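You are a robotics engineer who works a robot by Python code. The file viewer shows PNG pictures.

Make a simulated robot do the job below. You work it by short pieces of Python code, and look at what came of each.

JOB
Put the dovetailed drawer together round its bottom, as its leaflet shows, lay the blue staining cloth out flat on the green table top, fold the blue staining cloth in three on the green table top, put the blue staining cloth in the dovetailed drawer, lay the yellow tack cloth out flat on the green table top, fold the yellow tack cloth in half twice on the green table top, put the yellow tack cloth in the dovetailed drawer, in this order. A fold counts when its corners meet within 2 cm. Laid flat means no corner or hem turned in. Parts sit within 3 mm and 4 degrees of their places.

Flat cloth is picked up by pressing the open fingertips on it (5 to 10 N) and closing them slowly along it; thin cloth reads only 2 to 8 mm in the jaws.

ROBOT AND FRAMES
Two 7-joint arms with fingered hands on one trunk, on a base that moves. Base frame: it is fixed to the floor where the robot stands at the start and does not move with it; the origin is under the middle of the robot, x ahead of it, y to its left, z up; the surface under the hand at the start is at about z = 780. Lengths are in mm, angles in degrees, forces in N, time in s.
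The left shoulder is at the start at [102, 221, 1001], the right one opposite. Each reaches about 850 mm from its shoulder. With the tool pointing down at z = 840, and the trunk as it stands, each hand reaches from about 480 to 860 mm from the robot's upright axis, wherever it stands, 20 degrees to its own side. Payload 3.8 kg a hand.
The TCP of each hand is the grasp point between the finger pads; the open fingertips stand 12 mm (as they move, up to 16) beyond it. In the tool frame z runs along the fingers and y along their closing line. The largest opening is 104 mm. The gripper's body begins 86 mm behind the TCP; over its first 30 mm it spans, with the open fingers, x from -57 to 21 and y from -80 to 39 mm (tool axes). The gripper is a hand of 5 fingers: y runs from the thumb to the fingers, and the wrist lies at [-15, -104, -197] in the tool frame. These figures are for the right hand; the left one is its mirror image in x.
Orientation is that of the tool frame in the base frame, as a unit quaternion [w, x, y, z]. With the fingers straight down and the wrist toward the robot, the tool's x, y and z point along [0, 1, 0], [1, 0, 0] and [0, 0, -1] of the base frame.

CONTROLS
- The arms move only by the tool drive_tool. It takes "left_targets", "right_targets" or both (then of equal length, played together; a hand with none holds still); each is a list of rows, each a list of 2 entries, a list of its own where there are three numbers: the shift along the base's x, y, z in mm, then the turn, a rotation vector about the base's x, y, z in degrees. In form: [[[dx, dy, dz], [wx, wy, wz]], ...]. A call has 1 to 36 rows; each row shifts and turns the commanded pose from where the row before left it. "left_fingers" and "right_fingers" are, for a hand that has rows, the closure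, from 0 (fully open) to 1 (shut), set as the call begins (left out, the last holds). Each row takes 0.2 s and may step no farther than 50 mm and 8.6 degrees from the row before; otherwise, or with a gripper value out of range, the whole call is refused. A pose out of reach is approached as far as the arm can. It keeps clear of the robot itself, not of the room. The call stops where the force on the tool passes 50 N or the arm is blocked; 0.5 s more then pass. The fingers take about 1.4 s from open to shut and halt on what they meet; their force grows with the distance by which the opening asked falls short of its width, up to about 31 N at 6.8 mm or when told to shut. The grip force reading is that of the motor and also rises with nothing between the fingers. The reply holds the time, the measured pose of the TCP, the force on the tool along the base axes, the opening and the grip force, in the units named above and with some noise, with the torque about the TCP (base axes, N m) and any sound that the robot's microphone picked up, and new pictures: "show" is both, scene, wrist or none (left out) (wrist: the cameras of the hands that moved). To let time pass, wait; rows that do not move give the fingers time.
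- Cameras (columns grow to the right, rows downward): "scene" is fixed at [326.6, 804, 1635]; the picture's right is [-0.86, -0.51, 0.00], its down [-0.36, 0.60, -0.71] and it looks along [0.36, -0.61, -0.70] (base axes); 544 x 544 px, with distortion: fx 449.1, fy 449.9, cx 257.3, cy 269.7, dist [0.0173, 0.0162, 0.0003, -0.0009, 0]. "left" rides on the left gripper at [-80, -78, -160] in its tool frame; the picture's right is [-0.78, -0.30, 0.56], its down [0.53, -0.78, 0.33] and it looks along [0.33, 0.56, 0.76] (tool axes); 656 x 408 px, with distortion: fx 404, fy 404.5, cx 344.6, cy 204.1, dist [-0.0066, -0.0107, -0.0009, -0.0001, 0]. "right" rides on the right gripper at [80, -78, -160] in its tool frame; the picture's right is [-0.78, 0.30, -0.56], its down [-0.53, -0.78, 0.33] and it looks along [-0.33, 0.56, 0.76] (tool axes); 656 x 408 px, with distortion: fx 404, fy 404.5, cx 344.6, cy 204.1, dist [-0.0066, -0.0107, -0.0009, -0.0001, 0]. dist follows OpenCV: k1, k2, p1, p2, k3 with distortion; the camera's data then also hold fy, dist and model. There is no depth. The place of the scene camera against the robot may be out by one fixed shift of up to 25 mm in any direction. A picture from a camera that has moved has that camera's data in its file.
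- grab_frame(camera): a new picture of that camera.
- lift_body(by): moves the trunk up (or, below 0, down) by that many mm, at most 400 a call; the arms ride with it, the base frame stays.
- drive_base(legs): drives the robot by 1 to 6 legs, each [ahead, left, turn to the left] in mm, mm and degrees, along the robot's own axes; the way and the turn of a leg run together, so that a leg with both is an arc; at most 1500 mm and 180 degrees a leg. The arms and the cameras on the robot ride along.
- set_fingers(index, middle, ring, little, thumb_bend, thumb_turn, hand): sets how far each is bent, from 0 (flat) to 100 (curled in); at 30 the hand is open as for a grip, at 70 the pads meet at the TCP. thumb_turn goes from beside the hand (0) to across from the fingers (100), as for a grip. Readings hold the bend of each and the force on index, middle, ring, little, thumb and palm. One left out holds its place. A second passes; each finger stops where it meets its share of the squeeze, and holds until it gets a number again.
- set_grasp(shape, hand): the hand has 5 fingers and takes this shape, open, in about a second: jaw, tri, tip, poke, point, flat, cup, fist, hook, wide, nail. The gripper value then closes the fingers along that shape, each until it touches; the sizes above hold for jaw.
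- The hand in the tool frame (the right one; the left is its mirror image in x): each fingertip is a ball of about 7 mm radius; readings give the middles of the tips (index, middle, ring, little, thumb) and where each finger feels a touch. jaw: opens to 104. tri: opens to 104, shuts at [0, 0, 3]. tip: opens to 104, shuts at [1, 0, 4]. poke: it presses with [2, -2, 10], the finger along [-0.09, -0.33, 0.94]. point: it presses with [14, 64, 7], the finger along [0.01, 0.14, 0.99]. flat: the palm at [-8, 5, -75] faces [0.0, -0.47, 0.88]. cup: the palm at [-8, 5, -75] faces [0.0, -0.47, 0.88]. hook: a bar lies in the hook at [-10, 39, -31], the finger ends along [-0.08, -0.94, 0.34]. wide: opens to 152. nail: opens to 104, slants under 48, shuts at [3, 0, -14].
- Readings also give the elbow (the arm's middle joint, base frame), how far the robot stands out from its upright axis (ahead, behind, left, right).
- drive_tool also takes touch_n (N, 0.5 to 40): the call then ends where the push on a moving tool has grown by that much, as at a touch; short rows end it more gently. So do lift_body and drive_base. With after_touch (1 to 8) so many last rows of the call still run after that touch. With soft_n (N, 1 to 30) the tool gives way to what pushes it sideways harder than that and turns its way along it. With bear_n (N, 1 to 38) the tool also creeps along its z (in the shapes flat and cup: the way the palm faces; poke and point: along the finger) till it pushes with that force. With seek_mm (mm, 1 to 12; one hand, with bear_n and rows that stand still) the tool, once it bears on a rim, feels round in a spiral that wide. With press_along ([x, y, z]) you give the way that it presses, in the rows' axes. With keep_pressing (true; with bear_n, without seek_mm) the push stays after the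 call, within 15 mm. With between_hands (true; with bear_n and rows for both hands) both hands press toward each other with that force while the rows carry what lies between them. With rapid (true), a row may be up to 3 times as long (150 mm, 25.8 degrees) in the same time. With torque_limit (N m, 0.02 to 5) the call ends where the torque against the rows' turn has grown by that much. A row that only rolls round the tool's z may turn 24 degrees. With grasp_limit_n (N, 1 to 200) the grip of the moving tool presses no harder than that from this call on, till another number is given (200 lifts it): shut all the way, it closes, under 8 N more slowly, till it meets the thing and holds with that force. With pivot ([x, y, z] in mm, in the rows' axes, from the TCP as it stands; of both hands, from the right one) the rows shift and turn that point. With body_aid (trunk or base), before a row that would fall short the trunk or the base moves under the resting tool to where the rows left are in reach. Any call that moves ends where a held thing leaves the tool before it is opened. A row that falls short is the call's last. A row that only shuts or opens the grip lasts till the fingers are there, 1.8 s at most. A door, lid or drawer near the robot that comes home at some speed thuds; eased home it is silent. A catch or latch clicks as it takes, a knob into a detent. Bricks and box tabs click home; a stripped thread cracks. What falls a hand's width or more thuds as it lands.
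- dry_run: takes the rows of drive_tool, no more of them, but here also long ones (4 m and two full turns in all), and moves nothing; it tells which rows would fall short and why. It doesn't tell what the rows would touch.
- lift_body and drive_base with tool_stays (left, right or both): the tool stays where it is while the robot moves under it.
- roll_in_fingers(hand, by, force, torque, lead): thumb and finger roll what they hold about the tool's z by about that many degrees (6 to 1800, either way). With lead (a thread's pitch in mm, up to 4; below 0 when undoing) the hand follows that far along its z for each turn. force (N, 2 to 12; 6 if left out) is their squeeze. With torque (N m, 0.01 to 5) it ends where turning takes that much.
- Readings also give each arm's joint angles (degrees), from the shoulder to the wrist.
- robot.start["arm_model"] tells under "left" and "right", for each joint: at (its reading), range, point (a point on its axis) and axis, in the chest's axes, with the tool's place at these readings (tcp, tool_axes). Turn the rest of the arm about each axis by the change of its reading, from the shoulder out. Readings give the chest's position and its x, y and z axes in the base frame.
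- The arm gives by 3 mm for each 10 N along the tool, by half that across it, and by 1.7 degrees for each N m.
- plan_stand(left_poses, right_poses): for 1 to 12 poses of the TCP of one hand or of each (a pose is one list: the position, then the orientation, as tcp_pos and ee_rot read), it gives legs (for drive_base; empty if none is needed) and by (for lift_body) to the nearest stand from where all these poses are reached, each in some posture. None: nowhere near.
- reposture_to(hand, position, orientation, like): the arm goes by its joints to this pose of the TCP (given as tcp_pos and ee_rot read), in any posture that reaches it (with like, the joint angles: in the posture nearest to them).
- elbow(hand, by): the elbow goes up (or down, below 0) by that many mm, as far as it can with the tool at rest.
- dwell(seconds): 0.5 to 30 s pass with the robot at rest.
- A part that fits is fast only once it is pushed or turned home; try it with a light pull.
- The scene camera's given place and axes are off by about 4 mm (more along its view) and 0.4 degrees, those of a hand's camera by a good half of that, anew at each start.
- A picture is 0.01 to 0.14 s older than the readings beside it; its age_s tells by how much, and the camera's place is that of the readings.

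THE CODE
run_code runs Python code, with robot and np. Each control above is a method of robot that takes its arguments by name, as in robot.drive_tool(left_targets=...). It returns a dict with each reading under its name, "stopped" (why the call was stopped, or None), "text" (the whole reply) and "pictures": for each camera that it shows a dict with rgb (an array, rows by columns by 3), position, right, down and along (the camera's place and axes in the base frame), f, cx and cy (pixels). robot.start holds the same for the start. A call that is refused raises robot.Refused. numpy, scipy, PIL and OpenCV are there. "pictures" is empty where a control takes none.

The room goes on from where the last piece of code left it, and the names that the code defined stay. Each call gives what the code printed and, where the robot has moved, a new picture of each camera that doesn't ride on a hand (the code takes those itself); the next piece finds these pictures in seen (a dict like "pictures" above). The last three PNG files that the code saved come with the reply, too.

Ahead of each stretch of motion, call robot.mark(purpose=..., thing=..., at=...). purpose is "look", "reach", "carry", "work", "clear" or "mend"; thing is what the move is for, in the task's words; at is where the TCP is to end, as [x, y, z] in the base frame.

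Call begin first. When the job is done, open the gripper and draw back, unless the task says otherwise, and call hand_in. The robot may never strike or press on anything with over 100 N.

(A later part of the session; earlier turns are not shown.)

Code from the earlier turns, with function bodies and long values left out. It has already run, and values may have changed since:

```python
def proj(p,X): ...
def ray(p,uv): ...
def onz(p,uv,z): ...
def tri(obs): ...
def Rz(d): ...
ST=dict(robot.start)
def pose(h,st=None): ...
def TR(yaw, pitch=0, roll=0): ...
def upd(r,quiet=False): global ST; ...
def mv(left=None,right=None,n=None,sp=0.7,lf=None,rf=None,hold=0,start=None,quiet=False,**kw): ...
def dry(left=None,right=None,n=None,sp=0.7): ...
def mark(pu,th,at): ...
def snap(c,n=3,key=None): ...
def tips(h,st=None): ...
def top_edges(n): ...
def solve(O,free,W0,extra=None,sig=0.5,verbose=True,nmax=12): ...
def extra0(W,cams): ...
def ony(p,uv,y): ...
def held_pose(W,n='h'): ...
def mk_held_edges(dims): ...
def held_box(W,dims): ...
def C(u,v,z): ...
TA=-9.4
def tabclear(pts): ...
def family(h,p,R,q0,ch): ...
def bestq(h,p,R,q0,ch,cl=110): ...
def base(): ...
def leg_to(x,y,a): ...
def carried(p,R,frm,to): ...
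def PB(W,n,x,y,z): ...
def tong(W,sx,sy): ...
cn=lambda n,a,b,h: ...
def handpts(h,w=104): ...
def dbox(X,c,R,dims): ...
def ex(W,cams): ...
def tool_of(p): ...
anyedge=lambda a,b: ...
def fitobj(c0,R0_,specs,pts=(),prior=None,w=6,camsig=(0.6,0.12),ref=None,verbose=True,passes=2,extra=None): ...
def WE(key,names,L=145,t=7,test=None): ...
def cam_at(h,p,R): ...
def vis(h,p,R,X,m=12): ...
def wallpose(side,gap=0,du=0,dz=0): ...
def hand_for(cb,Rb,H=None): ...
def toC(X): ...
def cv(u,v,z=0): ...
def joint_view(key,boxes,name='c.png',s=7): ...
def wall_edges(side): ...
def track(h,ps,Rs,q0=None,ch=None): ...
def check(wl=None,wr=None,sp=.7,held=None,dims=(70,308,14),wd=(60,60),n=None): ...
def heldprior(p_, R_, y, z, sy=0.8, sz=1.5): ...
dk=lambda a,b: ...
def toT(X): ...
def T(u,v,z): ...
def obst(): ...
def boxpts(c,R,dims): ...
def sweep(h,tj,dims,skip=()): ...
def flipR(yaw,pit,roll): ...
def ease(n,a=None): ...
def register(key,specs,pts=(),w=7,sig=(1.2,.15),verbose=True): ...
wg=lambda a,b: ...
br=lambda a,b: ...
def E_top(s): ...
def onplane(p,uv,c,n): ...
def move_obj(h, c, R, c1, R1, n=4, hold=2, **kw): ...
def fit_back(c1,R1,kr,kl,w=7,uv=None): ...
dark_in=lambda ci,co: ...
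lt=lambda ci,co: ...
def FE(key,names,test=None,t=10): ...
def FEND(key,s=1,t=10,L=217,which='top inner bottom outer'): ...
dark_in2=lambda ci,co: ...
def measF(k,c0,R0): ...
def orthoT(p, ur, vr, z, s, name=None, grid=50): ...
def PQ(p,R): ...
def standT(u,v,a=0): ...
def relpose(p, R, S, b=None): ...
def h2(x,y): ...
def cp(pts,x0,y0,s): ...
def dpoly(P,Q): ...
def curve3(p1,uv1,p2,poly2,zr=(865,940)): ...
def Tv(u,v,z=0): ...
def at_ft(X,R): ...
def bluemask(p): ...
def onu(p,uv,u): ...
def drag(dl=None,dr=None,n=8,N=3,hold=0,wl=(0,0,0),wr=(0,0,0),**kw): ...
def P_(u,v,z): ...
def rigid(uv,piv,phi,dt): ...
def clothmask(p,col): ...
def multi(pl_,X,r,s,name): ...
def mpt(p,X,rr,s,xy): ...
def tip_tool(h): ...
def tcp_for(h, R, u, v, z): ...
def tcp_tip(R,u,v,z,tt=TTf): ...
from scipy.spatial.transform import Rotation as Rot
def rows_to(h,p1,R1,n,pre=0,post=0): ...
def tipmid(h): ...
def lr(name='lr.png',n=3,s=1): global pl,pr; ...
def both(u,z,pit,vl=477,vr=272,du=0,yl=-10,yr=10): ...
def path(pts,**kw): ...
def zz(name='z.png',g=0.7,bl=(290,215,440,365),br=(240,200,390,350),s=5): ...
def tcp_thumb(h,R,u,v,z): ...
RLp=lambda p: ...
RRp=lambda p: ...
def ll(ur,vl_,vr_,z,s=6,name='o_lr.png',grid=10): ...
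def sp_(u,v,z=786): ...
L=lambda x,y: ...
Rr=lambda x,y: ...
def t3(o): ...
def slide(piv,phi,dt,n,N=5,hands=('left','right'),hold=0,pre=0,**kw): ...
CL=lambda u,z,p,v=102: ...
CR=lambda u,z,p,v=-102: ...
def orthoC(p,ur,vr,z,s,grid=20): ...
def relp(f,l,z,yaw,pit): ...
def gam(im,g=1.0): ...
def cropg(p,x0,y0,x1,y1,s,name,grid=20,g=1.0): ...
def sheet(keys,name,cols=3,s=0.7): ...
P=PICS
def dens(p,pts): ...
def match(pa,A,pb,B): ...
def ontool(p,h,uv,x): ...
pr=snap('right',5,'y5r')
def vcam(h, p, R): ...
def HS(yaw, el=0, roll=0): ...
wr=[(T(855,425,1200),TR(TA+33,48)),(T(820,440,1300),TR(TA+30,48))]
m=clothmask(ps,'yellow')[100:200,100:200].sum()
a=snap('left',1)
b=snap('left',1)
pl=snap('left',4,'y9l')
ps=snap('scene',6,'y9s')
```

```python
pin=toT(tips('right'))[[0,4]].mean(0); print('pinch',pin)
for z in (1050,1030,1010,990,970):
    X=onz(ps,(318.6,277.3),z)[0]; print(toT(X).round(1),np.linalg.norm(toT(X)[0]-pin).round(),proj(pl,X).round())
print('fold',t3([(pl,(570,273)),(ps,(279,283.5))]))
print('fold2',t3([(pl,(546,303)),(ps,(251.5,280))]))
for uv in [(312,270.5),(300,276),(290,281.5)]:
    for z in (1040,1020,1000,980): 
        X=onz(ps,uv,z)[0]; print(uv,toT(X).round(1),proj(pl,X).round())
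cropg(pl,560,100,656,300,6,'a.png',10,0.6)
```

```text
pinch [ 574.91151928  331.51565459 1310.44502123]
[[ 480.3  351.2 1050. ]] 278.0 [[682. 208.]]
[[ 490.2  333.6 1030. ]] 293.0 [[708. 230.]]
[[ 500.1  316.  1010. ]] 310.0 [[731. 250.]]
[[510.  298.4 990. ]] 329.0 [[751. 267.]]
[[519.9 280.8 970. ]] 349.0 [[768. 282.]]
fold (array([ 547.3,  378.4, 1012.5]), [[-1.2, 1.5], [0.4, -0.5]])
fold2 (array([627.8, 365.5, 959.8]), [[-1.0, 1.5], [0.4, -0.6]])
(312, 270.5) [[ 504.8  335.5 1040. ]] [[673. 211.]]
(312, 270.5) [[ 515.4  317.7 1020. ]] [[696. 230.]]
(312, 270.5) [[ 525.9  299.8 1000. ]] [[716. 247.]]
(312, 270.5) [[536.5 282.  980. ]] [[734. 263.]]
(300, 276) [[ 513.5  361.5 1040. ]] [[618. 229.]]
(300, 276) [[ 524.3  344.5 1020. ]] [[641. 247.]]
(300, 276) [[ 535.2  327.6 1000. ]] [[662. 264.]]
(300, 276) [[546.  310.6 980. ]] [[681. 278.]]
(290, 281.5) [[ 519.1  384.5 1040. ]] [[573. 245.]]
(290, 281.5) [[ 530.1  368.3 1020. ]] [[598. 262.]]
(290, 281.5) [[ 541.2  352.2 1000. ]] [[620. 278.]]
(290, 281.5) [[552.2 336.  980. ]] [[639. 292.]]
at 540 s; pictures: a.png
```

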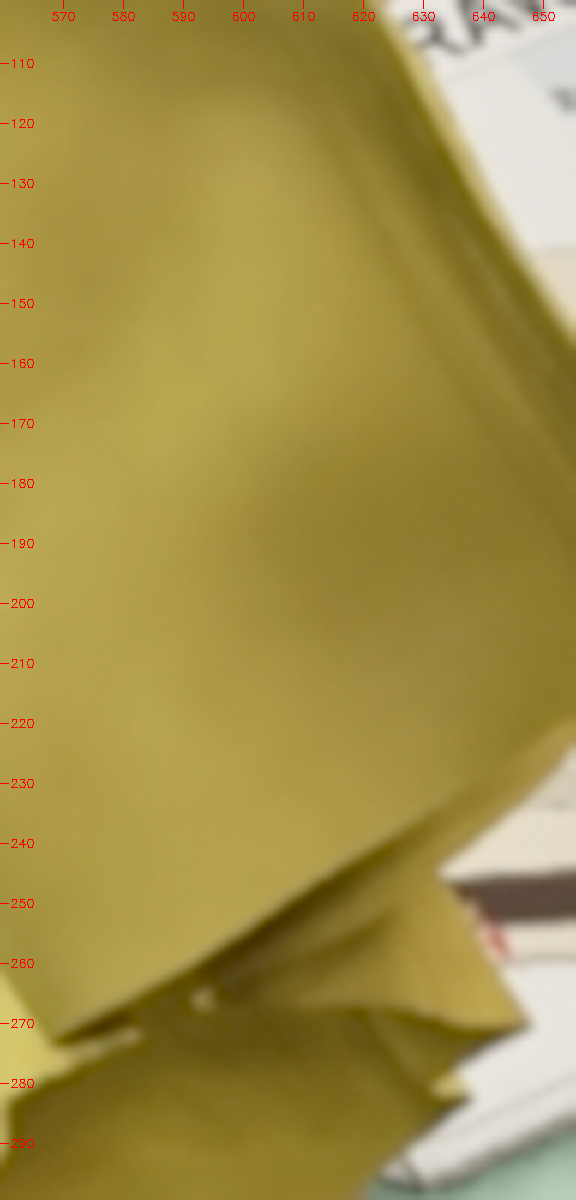

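```python
Yc=np.array([480,351,1050.])
for yaw,el in ((-40,-10),(-50,-10),(-45,0)):
    R=HS(yaw,el); pc=T(*Yc)+R[:,2]*12+np.array([0,0,14]); p=pc-R[:,2]*65
    wl=[(T(450,460,1080),Rot.from_matrix(R).__mul__(Rot.from_rotvec(Rot.from_matrix(R.T@pose('left')[1]).as_rotvec()*0.5)).as_matrix()),(p,R)]
    print(yaw,el,toT(p).round()); dry(wl+[(pc,R)]); check(wl+[(pc,R)],None,wd=(43,5))
    q=vcam('left',p,R); print(proj(q,T(*Yc)).round())
```

```text
-40 -10 [[ 440.  385. 1073.]]
18 rows; every row is in reach
left fingertips at the last pose, as now bent (base frame): [[565.0, 273.0, 1066.0], [564.0, 276.0, 1050.0], [559.0, 281.0, 1034.0], [551.0, 294.0, 1021.0], [519.0, 237.0, 1061.0]]
left rows 18 maxerr 0 min margin 4 elbow clear 259 end q [ 35.  -9. -34. 121. -33. -71. 107.] [194. 505. 831.]
hand-hand [260, 261, 262, 262, 264, 264, 263, 262, 260, 258, 254, 248, 243, 237, 230, 221, 210, 203, 200]
[[384. 312.]]
-50 -10 [[ 446.  391. 1073.]]
18 rows; every row is in reach
left fingertips at the last pose, as now bent (base frame): [[565.0, 268.0, 1066.0], [565.0, 271.0, 1050.0], [561.0, 277.0, 1033.0], [555.0, 290.0, 1021.0], [514.0, 240.0, 1061.0]]
left rows 18 maxerr 0 min margin 5 elbow clear 251 end q [ 36.  -3. -30. 123. -16. -68. 102.] [209. 535. 830.]
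hand-hand [260, 261, 261, 262, 263, 264, 263, 261, 259, 256, 254, 251, 248, 245, 241, 233, 220, 212, 208]
[[384. 312.]]
-45 0 [[ 443.  388. 1064.]]
19 rows; every row is in reach
left fingertips at the last pose, as now bent (base frame): [[565.0, 271.0, 1069.0], [565.0, 272.0, 1052.0], [563.0, 275.0, 1035.0], [558.0, 286.0, 1020.0], [517.0, 238.0, 1063.0]]
left rows 19 maxerr 0 min margin 4 elbow clear 263 end q [ 25. -15. -28. 122. -30. -51. 102.] [143. 488. 818.]
hand-hand [260, 261, 262, 263, 264, 264, 263, 262, 261, 258, 257, 256, 256, 255, 253, 250, 243, 233, 227, 224]
[[381. 312.]]
at 540 s; pictures: scene
```

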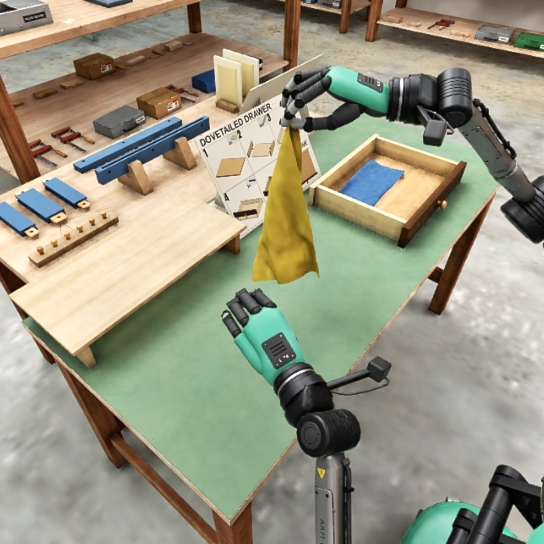

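```python
def slerpR(Ra,Rb,t): return Ra@Rot.from_rotvec(Rot.from_matrix(Ra.T@Rb).as_rotvec()*t).as_matrix()
R=HS(-45,-8); pc=T(*Yc)+R[:,2]*12+np.array([0,0,14]); p=pc-R[:,2]*58
wl=[(T(458,462,1078),slerpR(pose('left')[1],R,.5)),(p,R)]
mark('reach','yellow tack cloth',pc)
mv(wl,None,grasp_limit_n=10)
pl=snap('left',4,'y10l'); ps=snap('scene',6,'y10s')
cropg(pl,280,120,560,408,4,'a.png',20,0.7); cropg(ps,260,210,370,320,9,'c.png',10,0.8)
print(proj(pl,T(*Yc)))
```

```text
t 543.6 stopped: None base [-31.1, 383.0, -9.1] []
  l [ 507.2  303.6 1068.8] z [ 0.576 -0.806 -0.137] y [ 0.814  0.581 -0.001] F [0.1, 0.2, 0.2] M [0.0, 0.04, 0.01] w 42.8 g 0.1 ff [0.0, 0.0, 0.1, 0.0, 0.0, 0.1] q [37, 11, -35, 134, -18, -75, 116]
[[375.3101126 307.0894231]]
at 544 s; pictures: scene, a.png, c.png
```

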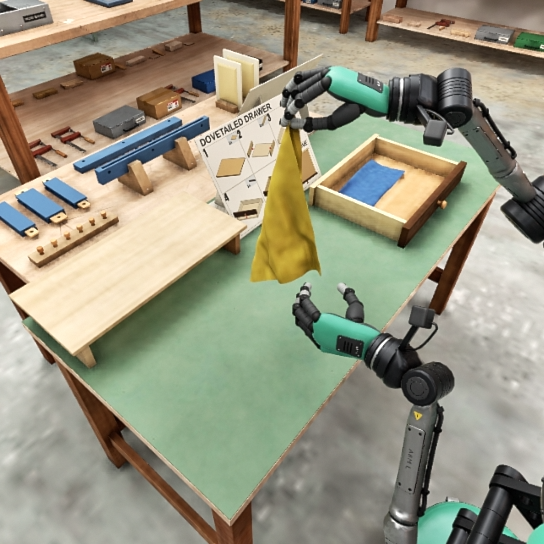

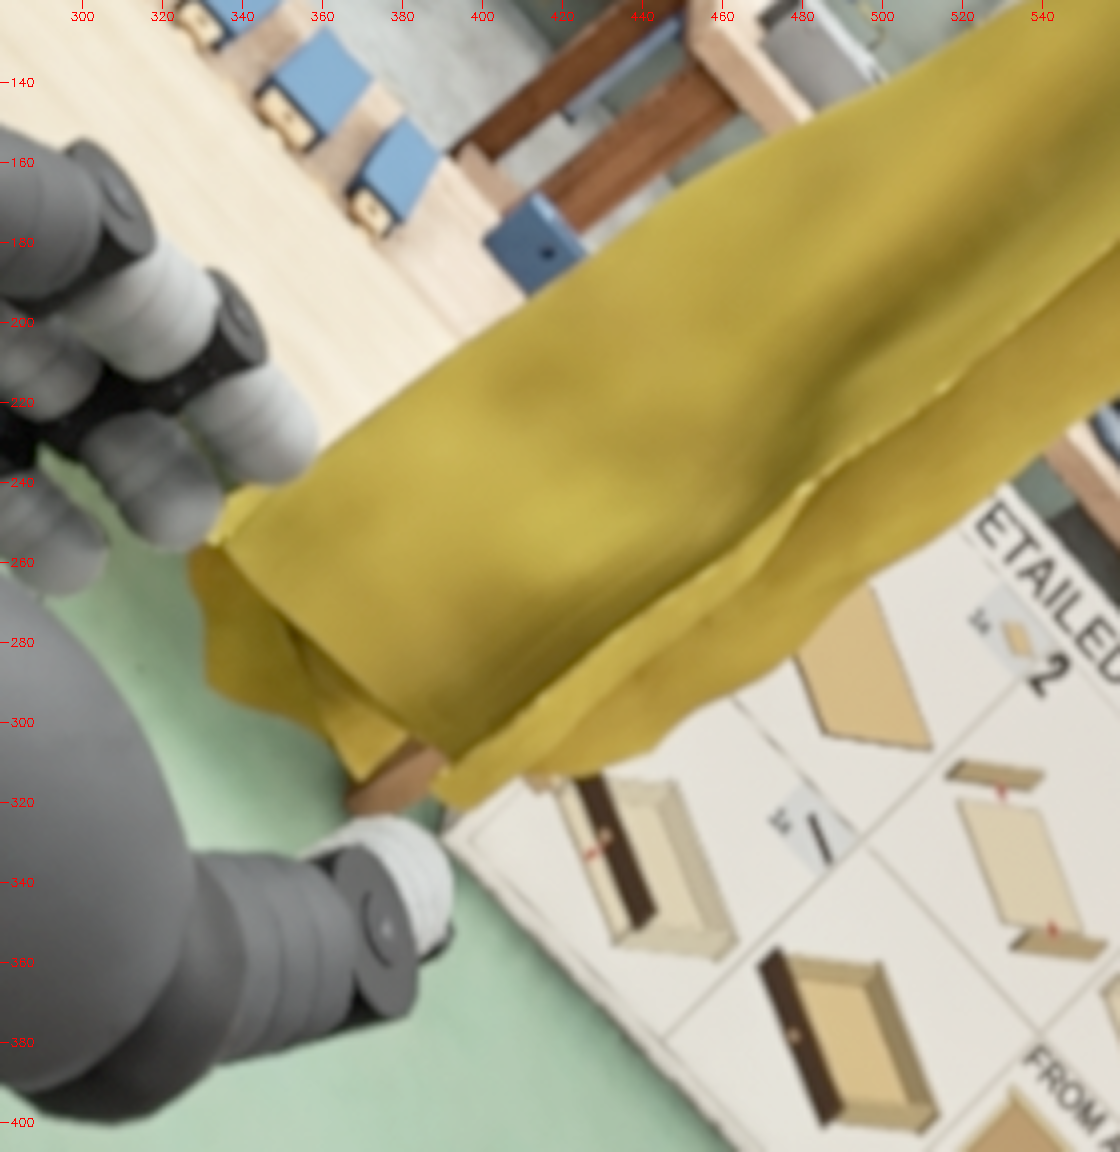

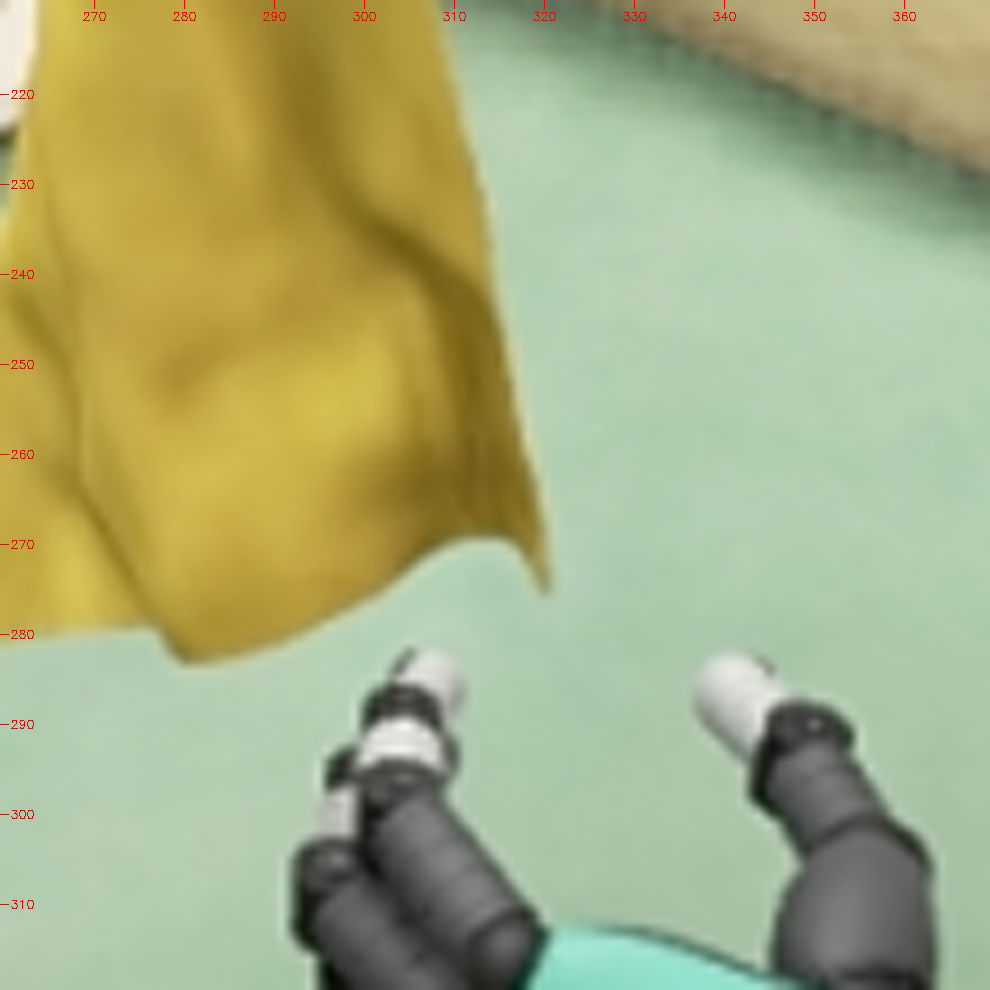

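```python
print(proj(ps,tips('left')).round(1))
pL,RL=pose('left')
for nm,a,b in (('corner',(387,316),(320.2,275.6)),('hem1',(397,322),(316,269.7)),('hem2',(387,305),(305,273)),('fold',(334,254),(279,283))):
    X,e=tri([(pl,a),(ps,b)]); print(nm,toT(X).round(1),((X-pL)@RL).round(1),e)
# hem A
for a in ((412,297),(450,266),(481,241)):
    best=min(((np.abs(np.array(tri([(pl,a),(ps,q)])[1])).sum(),tuple(q)) for q in np.vstack([np.linspace((320.4,275),(319,263),30),np.linspace((319,263),(314.3,243),40),np.linspace((314.3,243),(308,210),60)])))
    X,e=tri([(pl,a),(ps,best[1])]); print(a,toT(X).round(1),((X-pL)@RL).round(1),e)
d1=ray(pl,(387,316))[0]; d2=ray(ps,(320.2,275.6))[0]; print(np.degrees(np.arccos(d1@d2)))
```

```text
[[306.8 284.2]
 [306.3 291.9]
 [306.  301.1]
 [305.4 312.2]
 [341.  285. ]]
corner [[ 481.5  343.1 1049.4]] [12.4 -5.9 51.7] [array([-2.8, -0.3]), array([ 0.3, -0.8])]
hem1 [[ 501.1  326.8 1039.6]] [18.7 -3.6 78.1] [array([-2. , -0.3]), array([ 0.3, -0.6])]
hem2 [[ 518.5  334.5 1029.8]] [27.4 14.2 86.3] [array([-6.6, -0.9]), array([ 0.9, -2.2])]
fold [[ 550.3  375.2 1009.6]] [48.2 65.5 82.8] [array([-1.4,  0. ]), array([ 0.1, -0.6])]
(412, 297) [[ 487.7  341.1 1067.5]] [-6.3 -3.1 54.9] [array([-0., -0.]), array([ 0., -0.])]
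(450, 266) [[ 497.   340.5 1093.6]] [-33.1   3.1  58.3] [array([0.1, 0. ]), array([-0.,  0.])]
(481, 241) [[ 504.9  339.7 1114.1]] [-54.2   8.1  61.5] [array([0., 0.]), array([-0.,  0.])]
31.66226530728708
at 544 s; pictures: none, as the robot has not moved
```

```python
pc=pL+RL@np.array([4,-7,68.])
mv([(pc,RL)],None,n=6)
pl=snap('left',3,'y11l'); cropg(pl,260,180,480,400,4,'a.png',20,0.7)
ps=snap('scene',3,'y11s'); cropg(ps,260,210,370,320,7,'b.png',10,0.8)
```

```text
t 545.3 stopped: None base [-31.1, 383.0, -9.1] []
  l [ 539.2  247.  1056.5] z [ 0.575 -0.806 -0.138] y [0.814 0.58  0.002] F [0.2, 0.3, -0.9] M [0.01, 0.02, 0.01] w 42.8 g 0.2 ff [0.0, 0.1, 0.0, 0.0, 0.0, 0.0] q [49, 12, -45, 121, -19, -74, 129]
at 545 s; pictures: scene, a.png, b.png
```

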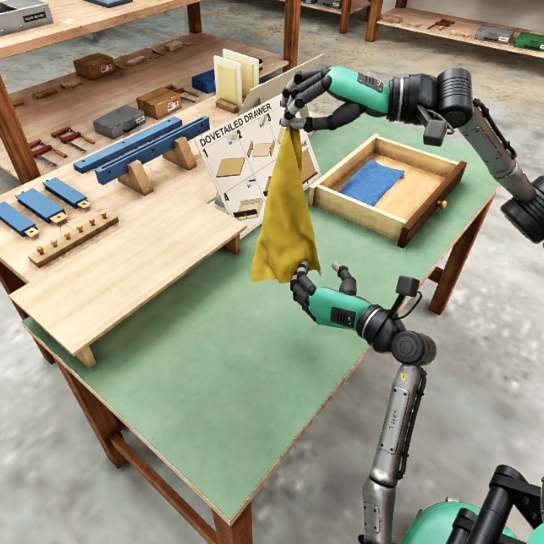

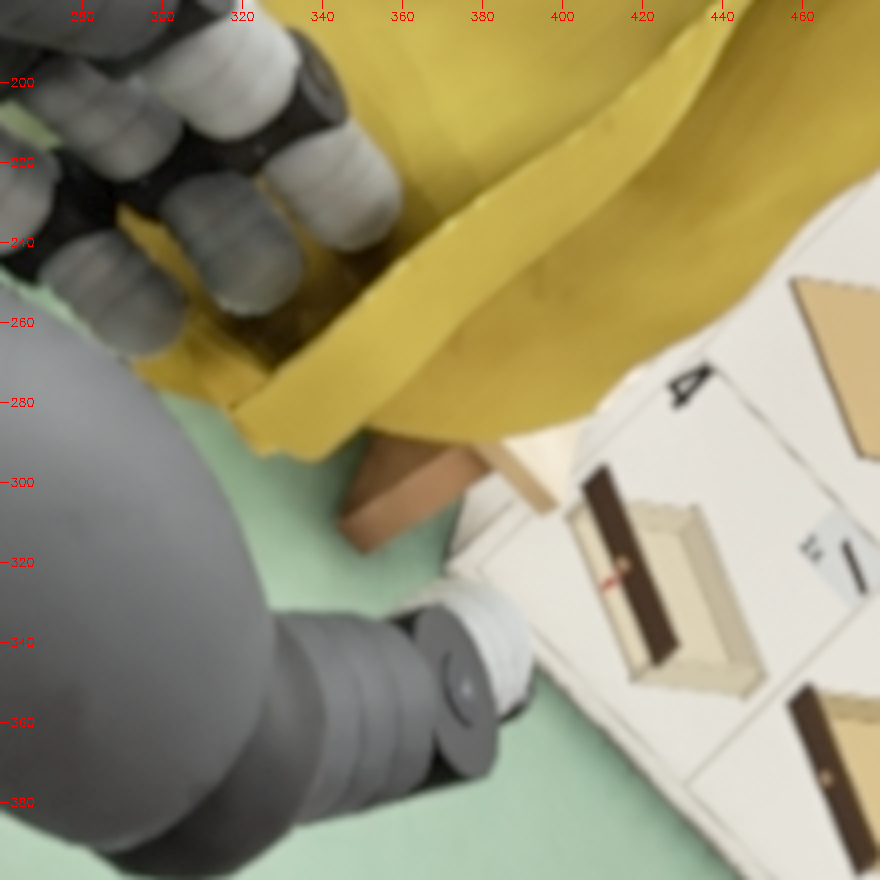

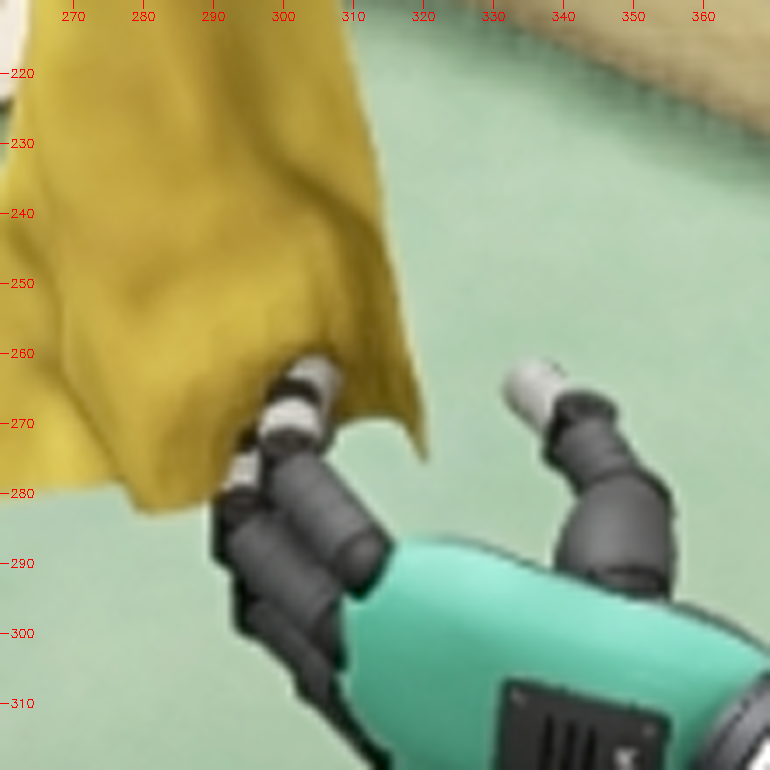

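```python
pL,RL=pose('left'); X,e=tri([(pl,(317,282)),(ps,(320.4,275.6))]); print(((X-pL)@RL).round(1),e)
r=upd(robot.set_fingers(index=69,middle=68,ring=50,little=50,thumb_bend=80,hand='left'))
print(ST['left_bend'],ST['left_fingertips'])
pl=snap('left',3,'y12l'); cropg(pl,260,180,480,400,4,'a.png',20,0.7)
ps=snap('scene',3,'y12s'); cropg(ps,260,210,370,320,7,'b.png',10,0.8)
```

```text
[ 10.    0.9 -13.7] [array([-2.2,  0.3]), array([ 0. , -0.5])]
t 546.6 stopped: None base [-31.1, 383.0, -9.1] []
  l [ 539.2  247.3 1056.3] z [ 0.573 -0.807 -0.138] y [0.815 0.579 0.   ] F [0.0, 0.3, -0.2] M [0.03, 0.02, 0.02] w 2.5 g 0.0 ff [0.0, 0.0, 0.0, 0.0, 0.0, 0.0] q [49, 12, -45, 121, -19, -74, 129]
  r [ 615.5  225.6 1299.2] z [ 0.697  0.258 -0.669] y [0.628 0.231 0.743] F [0.0, -0.1, -0.3] M [0.02, -0.02, -0.01] w 0.4 g 0.0 ff [0.0, 0.0, 0.0, 0.0, 0.0, 0.0] q [107, 32, -50, 86, 58, -54, 25]
[59.0, 61.0, 51.0, 50.0, 79.0, 100.0] [[-7.6, 19.5, 5.2], [12.3, 18.0, 5.7], [27.9, 33.5, 0.5], [43.3, 35.6, -12.2], [-4.0, 3.8, -3.0]]
at 549 s; pictures: scene, a.png, b.png
```

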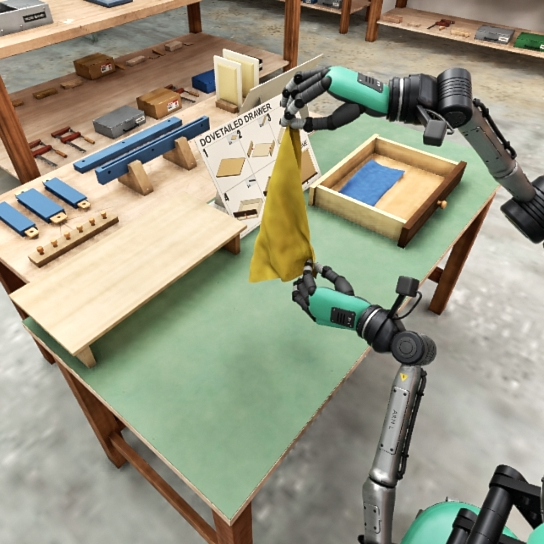

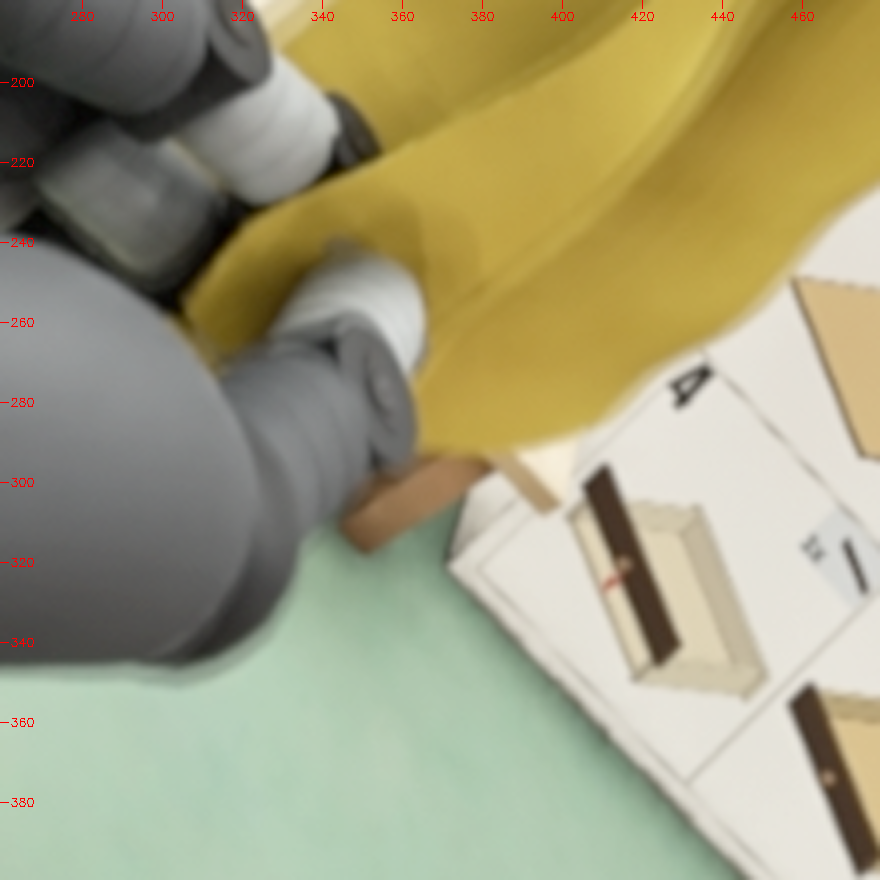

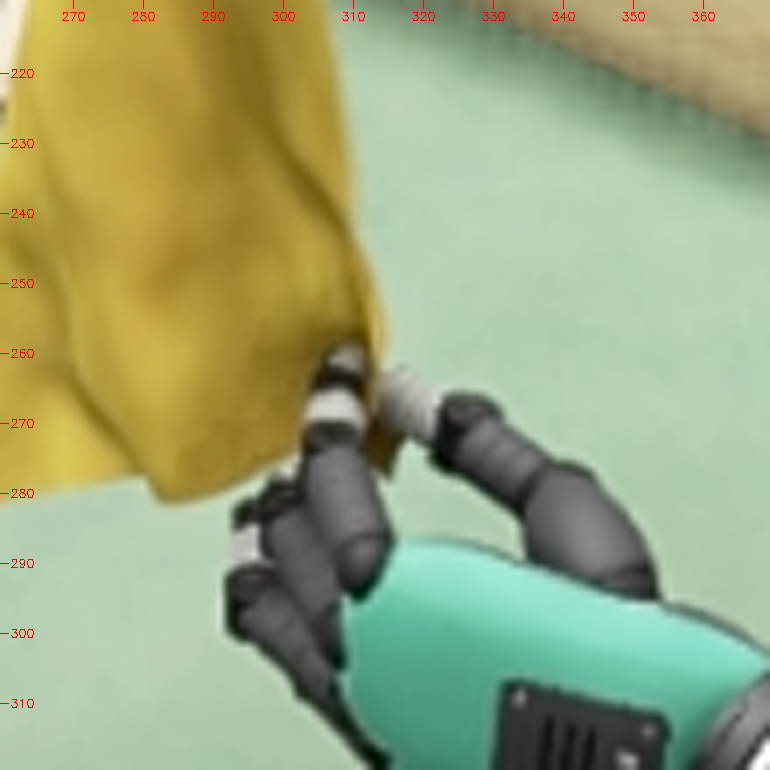

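```python
def pin_tool(h): t=np.array(ST[h+'_fingertips']); return (t[0]+t[4])/2
PT={h:pin_tool(h) for h in ('left','right')}
def pinw(h): p,R=pose(h); return toT(p+R@PT[h])[0]
print(pinw('left'),pinw('right'),np.linalg.norm(pinw('left')-pinw('right')),PT)
def Ru(a): return Rot.from_rotvec(np.radians(a)*Tv(1,0,0)).as_matrix()
def at(h,uvz,R): return (T(*uvz)-R@PT[h],R)
RLh=Ru(-5)@TR(TA-10,30); RRh=Ru(20)@TR(TA+12,42)
def pairpath(K=8,c1=(560,372,1140),d1=246,RL1=RLh,RR1=RRh):
    a0,b0=pinw('left'),pinw('right'); c0=(a0+b0)/2; e0=(a0-b0); d0=np.linalg.norm(e0); e0/=d0; e1=np.array([0,1.,0]); th=np.arccos(e0@e1)
    wl=[];wr=[]
    for k in np.linspace(0,1,K+1)[1:]:
        e=(np.sin((1-k)*th)*e0+np.sin(k*th)*e1)/np.sin(th); d=d0+(d1-d0)*min(1,k*4)-8*np.sin(np.pi*k); c=c0+(np.array(c1)-c0)*k
        wl.append(at('left',c+e*d/2,slerpR(pose('left')[1],RL1,k))); wr.append(at('right',c-e*d/2,slerpR(pose('right')[1],RR1,k)))
    return wl,wr
wl,wr=pairpath()
dry(wl,wr); tj=check(wl,wr,wd=(5,5))
def pind(tj): return np.round([np.linalg.norm(a+Ra@PT['left']-b-Rb@PT['right']) for a,Ra,b,Rb in zip(*tj['left'],*tj['right'])]).astype(int).tolist()
print(pind(tj))
```

```text
[ 501.17043593  338.90783066 1061.89334985] [ 575.80781068  332.56066205 1309.72159927] 258.90126586050445 {'left': array([-5.8 , 11.65,  1.1 ]), 'right': array([ 5.55, 14.1 , -0.05])}
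18 rows; every row is in reach
left fingertips at the last pose, as now bent (base frame): [[640.0, 392.0, 1139.0], [639.0, 411.0, 1135.0], [662.0, 423.0, 1149.0], [664.0, 439.0, 1159.0], [629.0, 399.0, 1142.0]]
right fingertips at the last pose, as now bent (base frame): [[601.0, 155.0, 1140.0], [593.0, 141.0, 1129.0], [608.0, 119.0, 1142.0], [602.0, 101.0, 1146.0], [586.0, 153.0, 1140.0]]
left rows 18 maxerr 0 min margin 20 elbow clear 230 end q [ 88.  41. -44. 105.  43. -75.  43.] [ 334.  725. 1048.]
right rows 18 maxerr 0 min margin 29 elbow clear 324 end q [ 78.  51. -45. 115.  31. -54.  66.] [ 156.  -88. 1023.]
hand-hand [210, 210, 209, 208, 206, 203, 203, 203, 203, 203, 203, 202, 202, 201, 200, 199, 199, 198, 198]
[259, 257, 254, 250, 245, 240, 238, 237, 236, 236, 236, 237, 238, 239, 241, 243, 244, 245, 246]
at 553 s; pictures: scene
```

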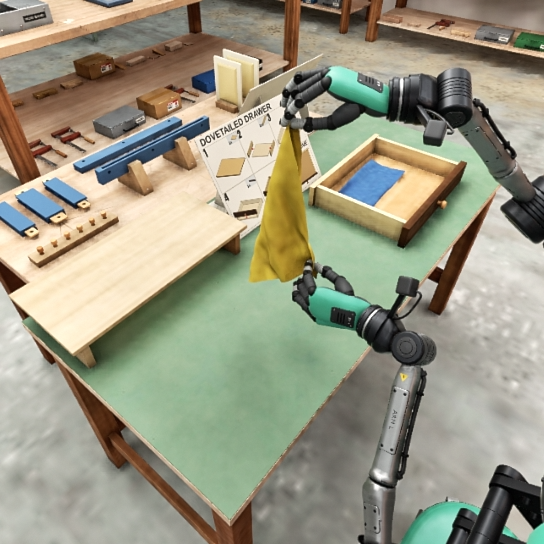

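```python
wl,wr=pairpath(d1=250)
mark('work','yellow tack cloth',wr[-1][0])
mv(wl,wr,sp=0.6)
import time; time.sleep(3)
lr('a.png',3,1.1); P['y13l'],P['y13r']=pl,pr; ps=snap('scene',4,'y13s')
cropg(ps,180,130,400,370,4,'c.png',20)
print(ST['left_bend'],ST['right_bend'])
```

```text
t 557.8 stopped: None base [-31.1, 383.0, -9.1] []
  l [ 627.5  405.3 1134.6] z [ 0.464 -0.243 -0.852] y [ 0.821 -0.243  0.517] F [0.4, 1.0, -0.4] M [-0.02, 0.02, 0.05] w 0.1 g 0.1 ff [0.1, 0.0, 0.0, 0.0, 0.0, 0.0] q [88, 41, -44, 106, 43, -74, 43]
  r [ 584.2  149.4 1126.3] z [ 0.711  0.273 -0.648] y [ 0.701 -0.199  0.685] F [-0.4, 0.2, 0.6] M [-0.03, 0.0, -0.05] w 0.4 g 0.1 ff [0.1, 0.0, 0.0, 0.0, 0.0, 0.0] q [77, 51, -44, 116, 30, -54, 66]
[59.0, 68.0, 51.0, 50.0, 79.0, 100.0] [58.0, 68.0, 50.0, 50.0, 81.0, 100.0]
at 559 s; pictures: scene, a.png, c.png
```

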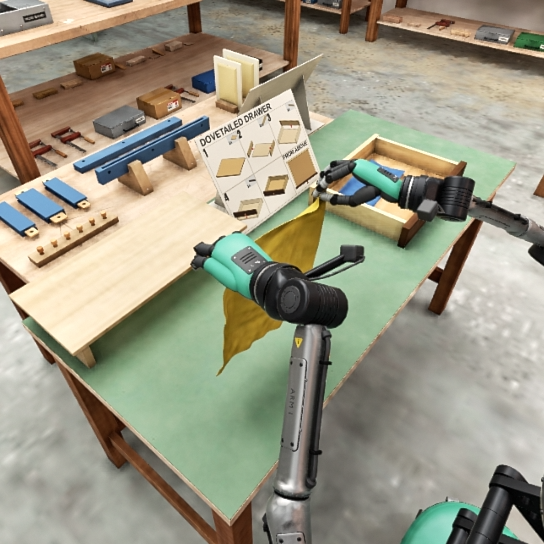

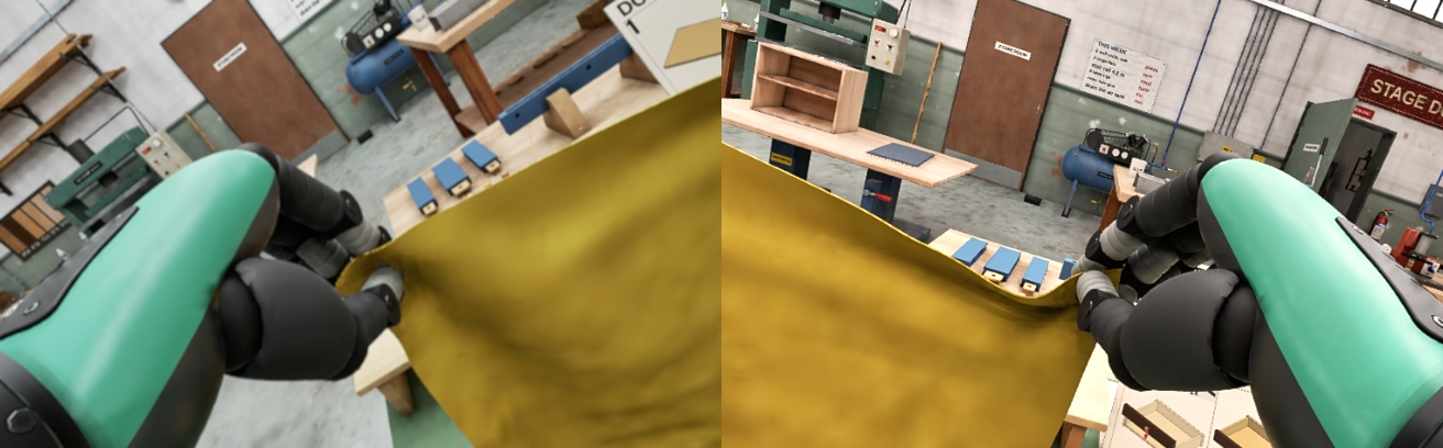

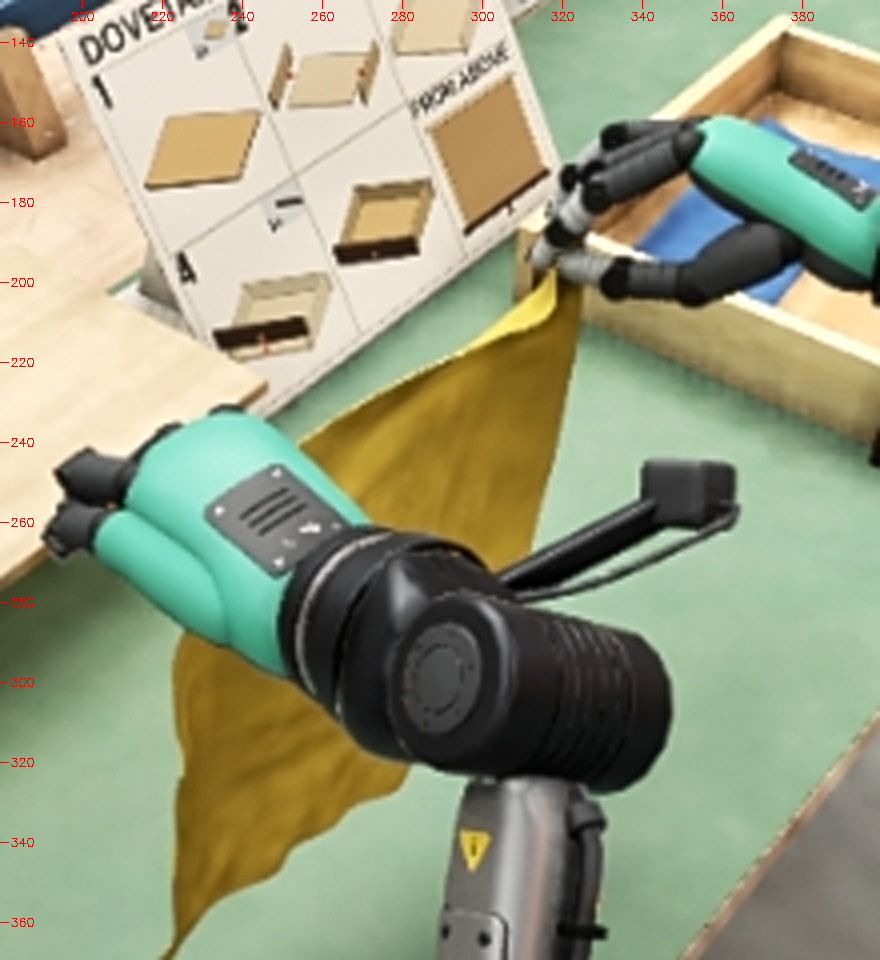

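```python
cropg(ps,205,300,300,390,8,'c.png',10)
print(pinw('left'),pinw('right'))
for u in (545,560,575,590):
    print(u,toT(onu(ps,(217,375.5),u)).round(), toT(onu(ps,(223.5,360),u)).round(), toT(onu(ps,(250,347),u)).round(), toT(onu(ps,(279,327),u)).round())
PT={h:pin_tool(h) for h in ('left','right')}; print(PT, ST['chest position'])
def pair(u,z,pl_,pr_,d=256,vc=372,du=0,yl=-10,yr=5,rl=0,rr=10):
    return at('left',(u+du/2,vc+d/2,z),Ru(rl)@TR(TA+yl,pl_)),at('right',(u-du/2,vc-d/2,z),Ru(rr)@TR(TA+yr,pr_))
def pairs(L_): w=[pair(*a[:4],**(a[4] if len(a)>4 else {})) for a in L_]; return [a for a,b in w],[b for a,b in w]
wl,wr=pairs([(450,1110,20,30,dict(d=252,rr=15)),(365,1060,10,18,dict(d=254,rr=15)),(365,930,5,10),(450,850,0,3,dict(yl=-5,yr=0)),(580,820,-4,-2,dict(yl=-3,yr=-2)),(696,800,-6,-4,dict(yl=-3,yr=-2))])
dry(wl,wr); tj=check(wl,wr,wd=(5,5)); print(pind(tj))
```

```text
[ 562.31100976  495.24867321 1140.18901087] [ 560.9634692   246.73952353 1137.83276993]
545 [[545. 561. 918.]] [[545. 541. 945.]] [[545. 469. 907.]] [[545. 376. 880.]]
560 [[560. 548. 887.]] [[560. 528. 915.]] [[560. 452. 877.]] [[560. 356. 848.]]
575 [[575. 535. 857.]] [[575. 514. 886.]] [[575. 436. 846.]] [[575. 335. 816.]]
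590 [[590. 523. 827.]] [[590. 501. 857.]] [[590. 419. 815.]] [[590. 314. 784.]]
{'left': array([-5.75, 12.55,  1.55]), 'right': array([ 5.55, 14.1 , -0.05])} [1.2, 378.8, 1093.5]
26 rows; left hand would fall short: row 26 (row 26: the arm is stretched; short by 7.0 mm and 0.0 degrees; the last pose is in reach with the trunk moved by -150.0 mm; with body_aid the robot looks for a place from which the rows are in reach)
right hand would fall short: row 8, 10, 11, 12 (row 8: joint 4 at its end (1 is at the shoulder); short by 11.0 mm and 1.0 degrees; another posture of the arm reaches the last pose; with body_aid the robot looks for a place from which the rows are in reach)
left fingertips at the last pose, as now bent (base frame): [[771.0, 378.0, 795.0], [767.0, 398.0, 798.0], [793.0, 409.0, 799.0], [801.0, 423.0, 811.0], [762.0, 382.0, 805.0]]
right fingertips at the last pose, as now bent (base frame): [[730.0, 128.0, 796.0], [717.0, 113.0, 796.0], [737.0, 92.0, 795.0], [737.0, 75.0, 804.0], [720.0, 127.0, 807.0]]
left rows 26 maxerr 11 min margin 0 elbow clear 220 end q [ 94.  -6. -57.   2.  53. -52.   6.] [ 350.  491. 1062.]
right rows 26 maxerr 10 min margin 0 elbow clear 209 end q [ 87.   6. -53.  22.  52. -55.  17.] [ 286.  101. 1026.]
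hand-hand [201, 199, 195, 189, 181, 172, 172, 173, 174, 172, 170, 167, 165, 161, 156, 151, 145, 143, 141, 140, 139, 138, 138, 138, 138, 139, 139]
[248, 249, 249, 250, 251, 252, 253, 253, 254, 254, 255, 255, 256, 256, 257, 256, 256, 256, 256, 256, 256, 256, 256, 256, 256, 256, 256]
at 559 s; pictures: scene, c.png
```

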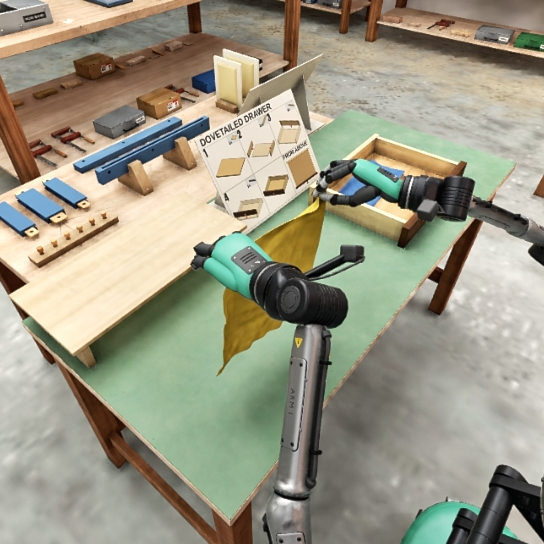

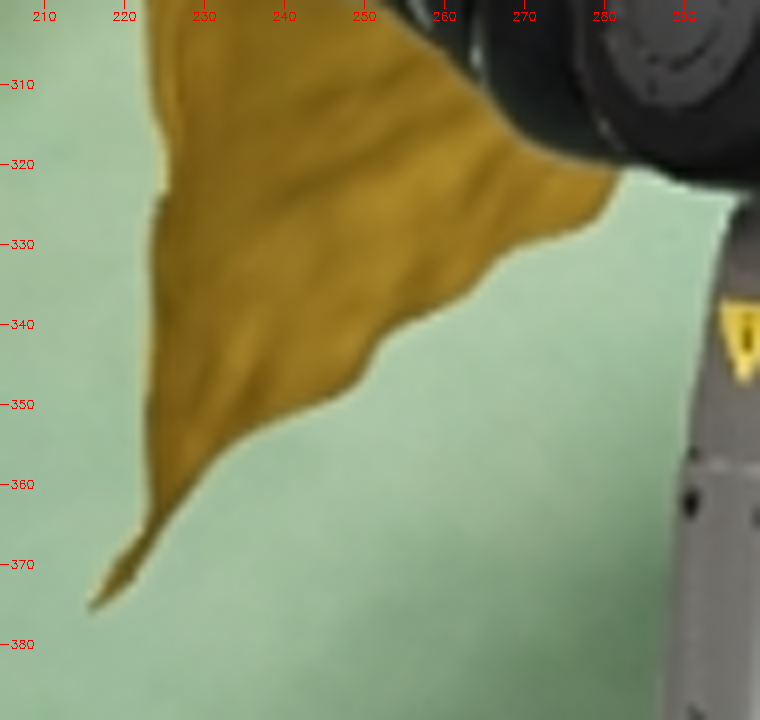

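```python
mark('carry','yellow tack cloth',T(690,250,800))
upd(robot.lift_body(by=-65)); print(ST['chest position'],pinw('left'),pinw('right'))
wl,wr=pairs([(450,1075,16,24,dict(d=252,rr=15)),(372,1045,2,6,dict(d=254,rr=12)),(366,935,0,3),(450,850,-2,0,dict(yl=-5,yr=0)),(580,820,-4,-2,dict(yl=-3,yr=-2)),(696,800,-6,-4,dict(yl=-3,yr=-2))])
dry(wl,wr); tj=check(wl,wr,wd=(5,5)); print(pind(tj))
print(np.round([toT(a+R@PT['right'])[0][[0,2]] for a,R in zip(*tj['right'])]).astype(int).tolist())
```

```text
t 560.1 stopped: None base [-31.0, 383.0, -9.1] []
  l [ 625.4  405.8 1071.8] z [ 0.468 -0.245 -0.849] y [ 0.819 -0.24   0.521] F [-0.1, -0.7, -0.5] M [0.02, -0.01, 0.02] w 0.1 g 0.1 ff [0.0, 0.1, 0.0, 0.0, 0.0, 0.0] q [84, 30, -26, 111, 34, -88, 34]
  r [ 583.4  150.3 1064.8] z [ 0.712  0.274 -0.647] y [ 0.7   -0.198  0.686] F [-0.7, -0.6, -0.1] M [-0.02, -0.02, -0.01] w 0.3 g 0.0 ff [0.1, 0.0, 0.0, 0.0, 0.0, 0.0] q [68, 35, -21, 121, 28, -67, 48]
[29.7, 372.6, 1020.6] [ 561.13793601  495.30124617 1077.52523485] [ 559.99879666  247.49612247 1076.35513814]
26 rows; every row is in reach
left fingertips at the last pose, as now bent (base frame): [[773.0, 378.0, 792.0], [769.0, 398.0, 795.0], [795.0, 409.0, 797.0], [803.0, 423.0, 808.0], [764.0, 382.0, 802.0]]
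right fingertips at the last pose, as now bent (base frame): [[731.0, 127.0, 792.0], [718.0, 112.0, 792.0], [738.0, 91.0, 791.0], [737.0, 74.0, 800.0], [721.0, 126.0, 804.0]]
left rows 26 maxerr 0 min margin 0 elbow clear 184 end q [ 97.  13. -59.  42.  50. -71.  22.] [393. 577. 966.]
right rows 26 maxerr 0 min margin 0 elbow clear 157 end q [ 89.  16. -45.  51.  44. -71.  27.] [295.  46. 932.]
hand-hand [201, 199, 196, 190, 183, 174, 170, 168, 166, 167, 167, 165, 163, 159, 155, 150, 146, 143, 142, 140, 139, 138, 138, 138, 139, 139, 139]
[248, 248, 249, 250, 251, 252, 253, 254, 254, 255, 256, 257, 257, 257, 257, 257, 256, 256, 256, 256, 256, 256, 256, 256, 256, 256, 256]
[[560, 1076], [552, 1077], [536, 1077], [514, 1077], [486, 1077], [460, 1075], [434, 1073], [406, 1067], [382, 1056], [372, 1044], [369, 1021], [367, 985], [366, 950], [369, 922], [385, 896], [412, 872], [440, 855], [466, 844], [495, 836], [526, 830], [558, 824], [588, 818], [618, 813], [648, 807], [672, 804], [688, 801], [696, 800]]
at 560 s; pictures: scene
```

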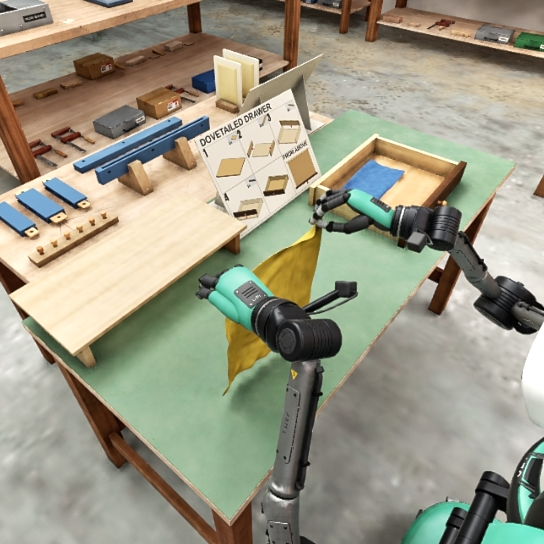

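```python
wl,wr=pairs([(455,1080,14,22,dict(d=251,rr=15)),(388,1074,2,6,dict(d=252,rr=13)),(367,1025,-1,3,dict(d=253)),(366,935,0,3,dict(d=253)),(450,850,-2,0,dict(d=255,yl=-5,yr=0)),(570,822,-4,-2,dict(d=256,yl=-3,yr=-2)),(668,804,-6,-4,dict(d=256,yl=-3,yr=-2))])
r=dry(wl,wr,sp=0.6)
if 'every row' in r['text']:
    mv(wl,wr,sp=0.6)
    lr('a.png',3,1.1); P['y14l'],P['y14r']=pl,pr; ps=snap('scene',4,'y14s')
    orthoT(ps,(370,750),(180,580),782,2.5,'c.png',20)
    print(pinw('left'),pinw('right'))
```

```text
30 rows; every row is in reach
left fingertips at the last pose, as now bent (base frame): [[745.0, 383.0, 796.0], [741.0, 402.0, 799.0], [768.0, 414.0, 801.0], [775.0, 427.0, 812.0], [737.0, 387.0, 806.0]]
right fingertips at the last pose, as now bent (base frame): [[703.0, 132.0, 796.0], [690.0, 117.0, 796.0], [710.0, 95.0, 795.0], [710.0, 78.0, 804.0], [694.0, 131.0, 808.0]]
t 568.5 stopped: None base [-31.1, 383.0, -9.1] []
  l [731.1 392.8 803.8] z [-0.107  0.025 -0.994] y [ 0.97  -0.217 -0.11 ] F [-0.2, 0.1, 0.2] M [-0.02, 0.02, 0.02] w 0.1 g 0.1 ff [0.1, 0.0, 0.0, 0.0, 0.1, 0.0] q [98, 22, -69, 57, 58, -72, 30]
  r [683.4 127.1 802.9] z [-0.047  0.18  -0.982] y [ 0.979 -0.186 -0.081] F [-0.1, -0.1, -0.3] M [-0.02, 0.02, 0.01] w 0.4 g 0.1 ff [0.0, 0.0, 0.1, 0.1, 0.0, 0.1] q [89, 25, -56, 64, 52, -72, 36]
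[669.09198262 500.50500357 800.8809751 ] [667.72477447 242.13238929 802.72999492]
at 569 s; pictures: scene, a.png, c.png
```

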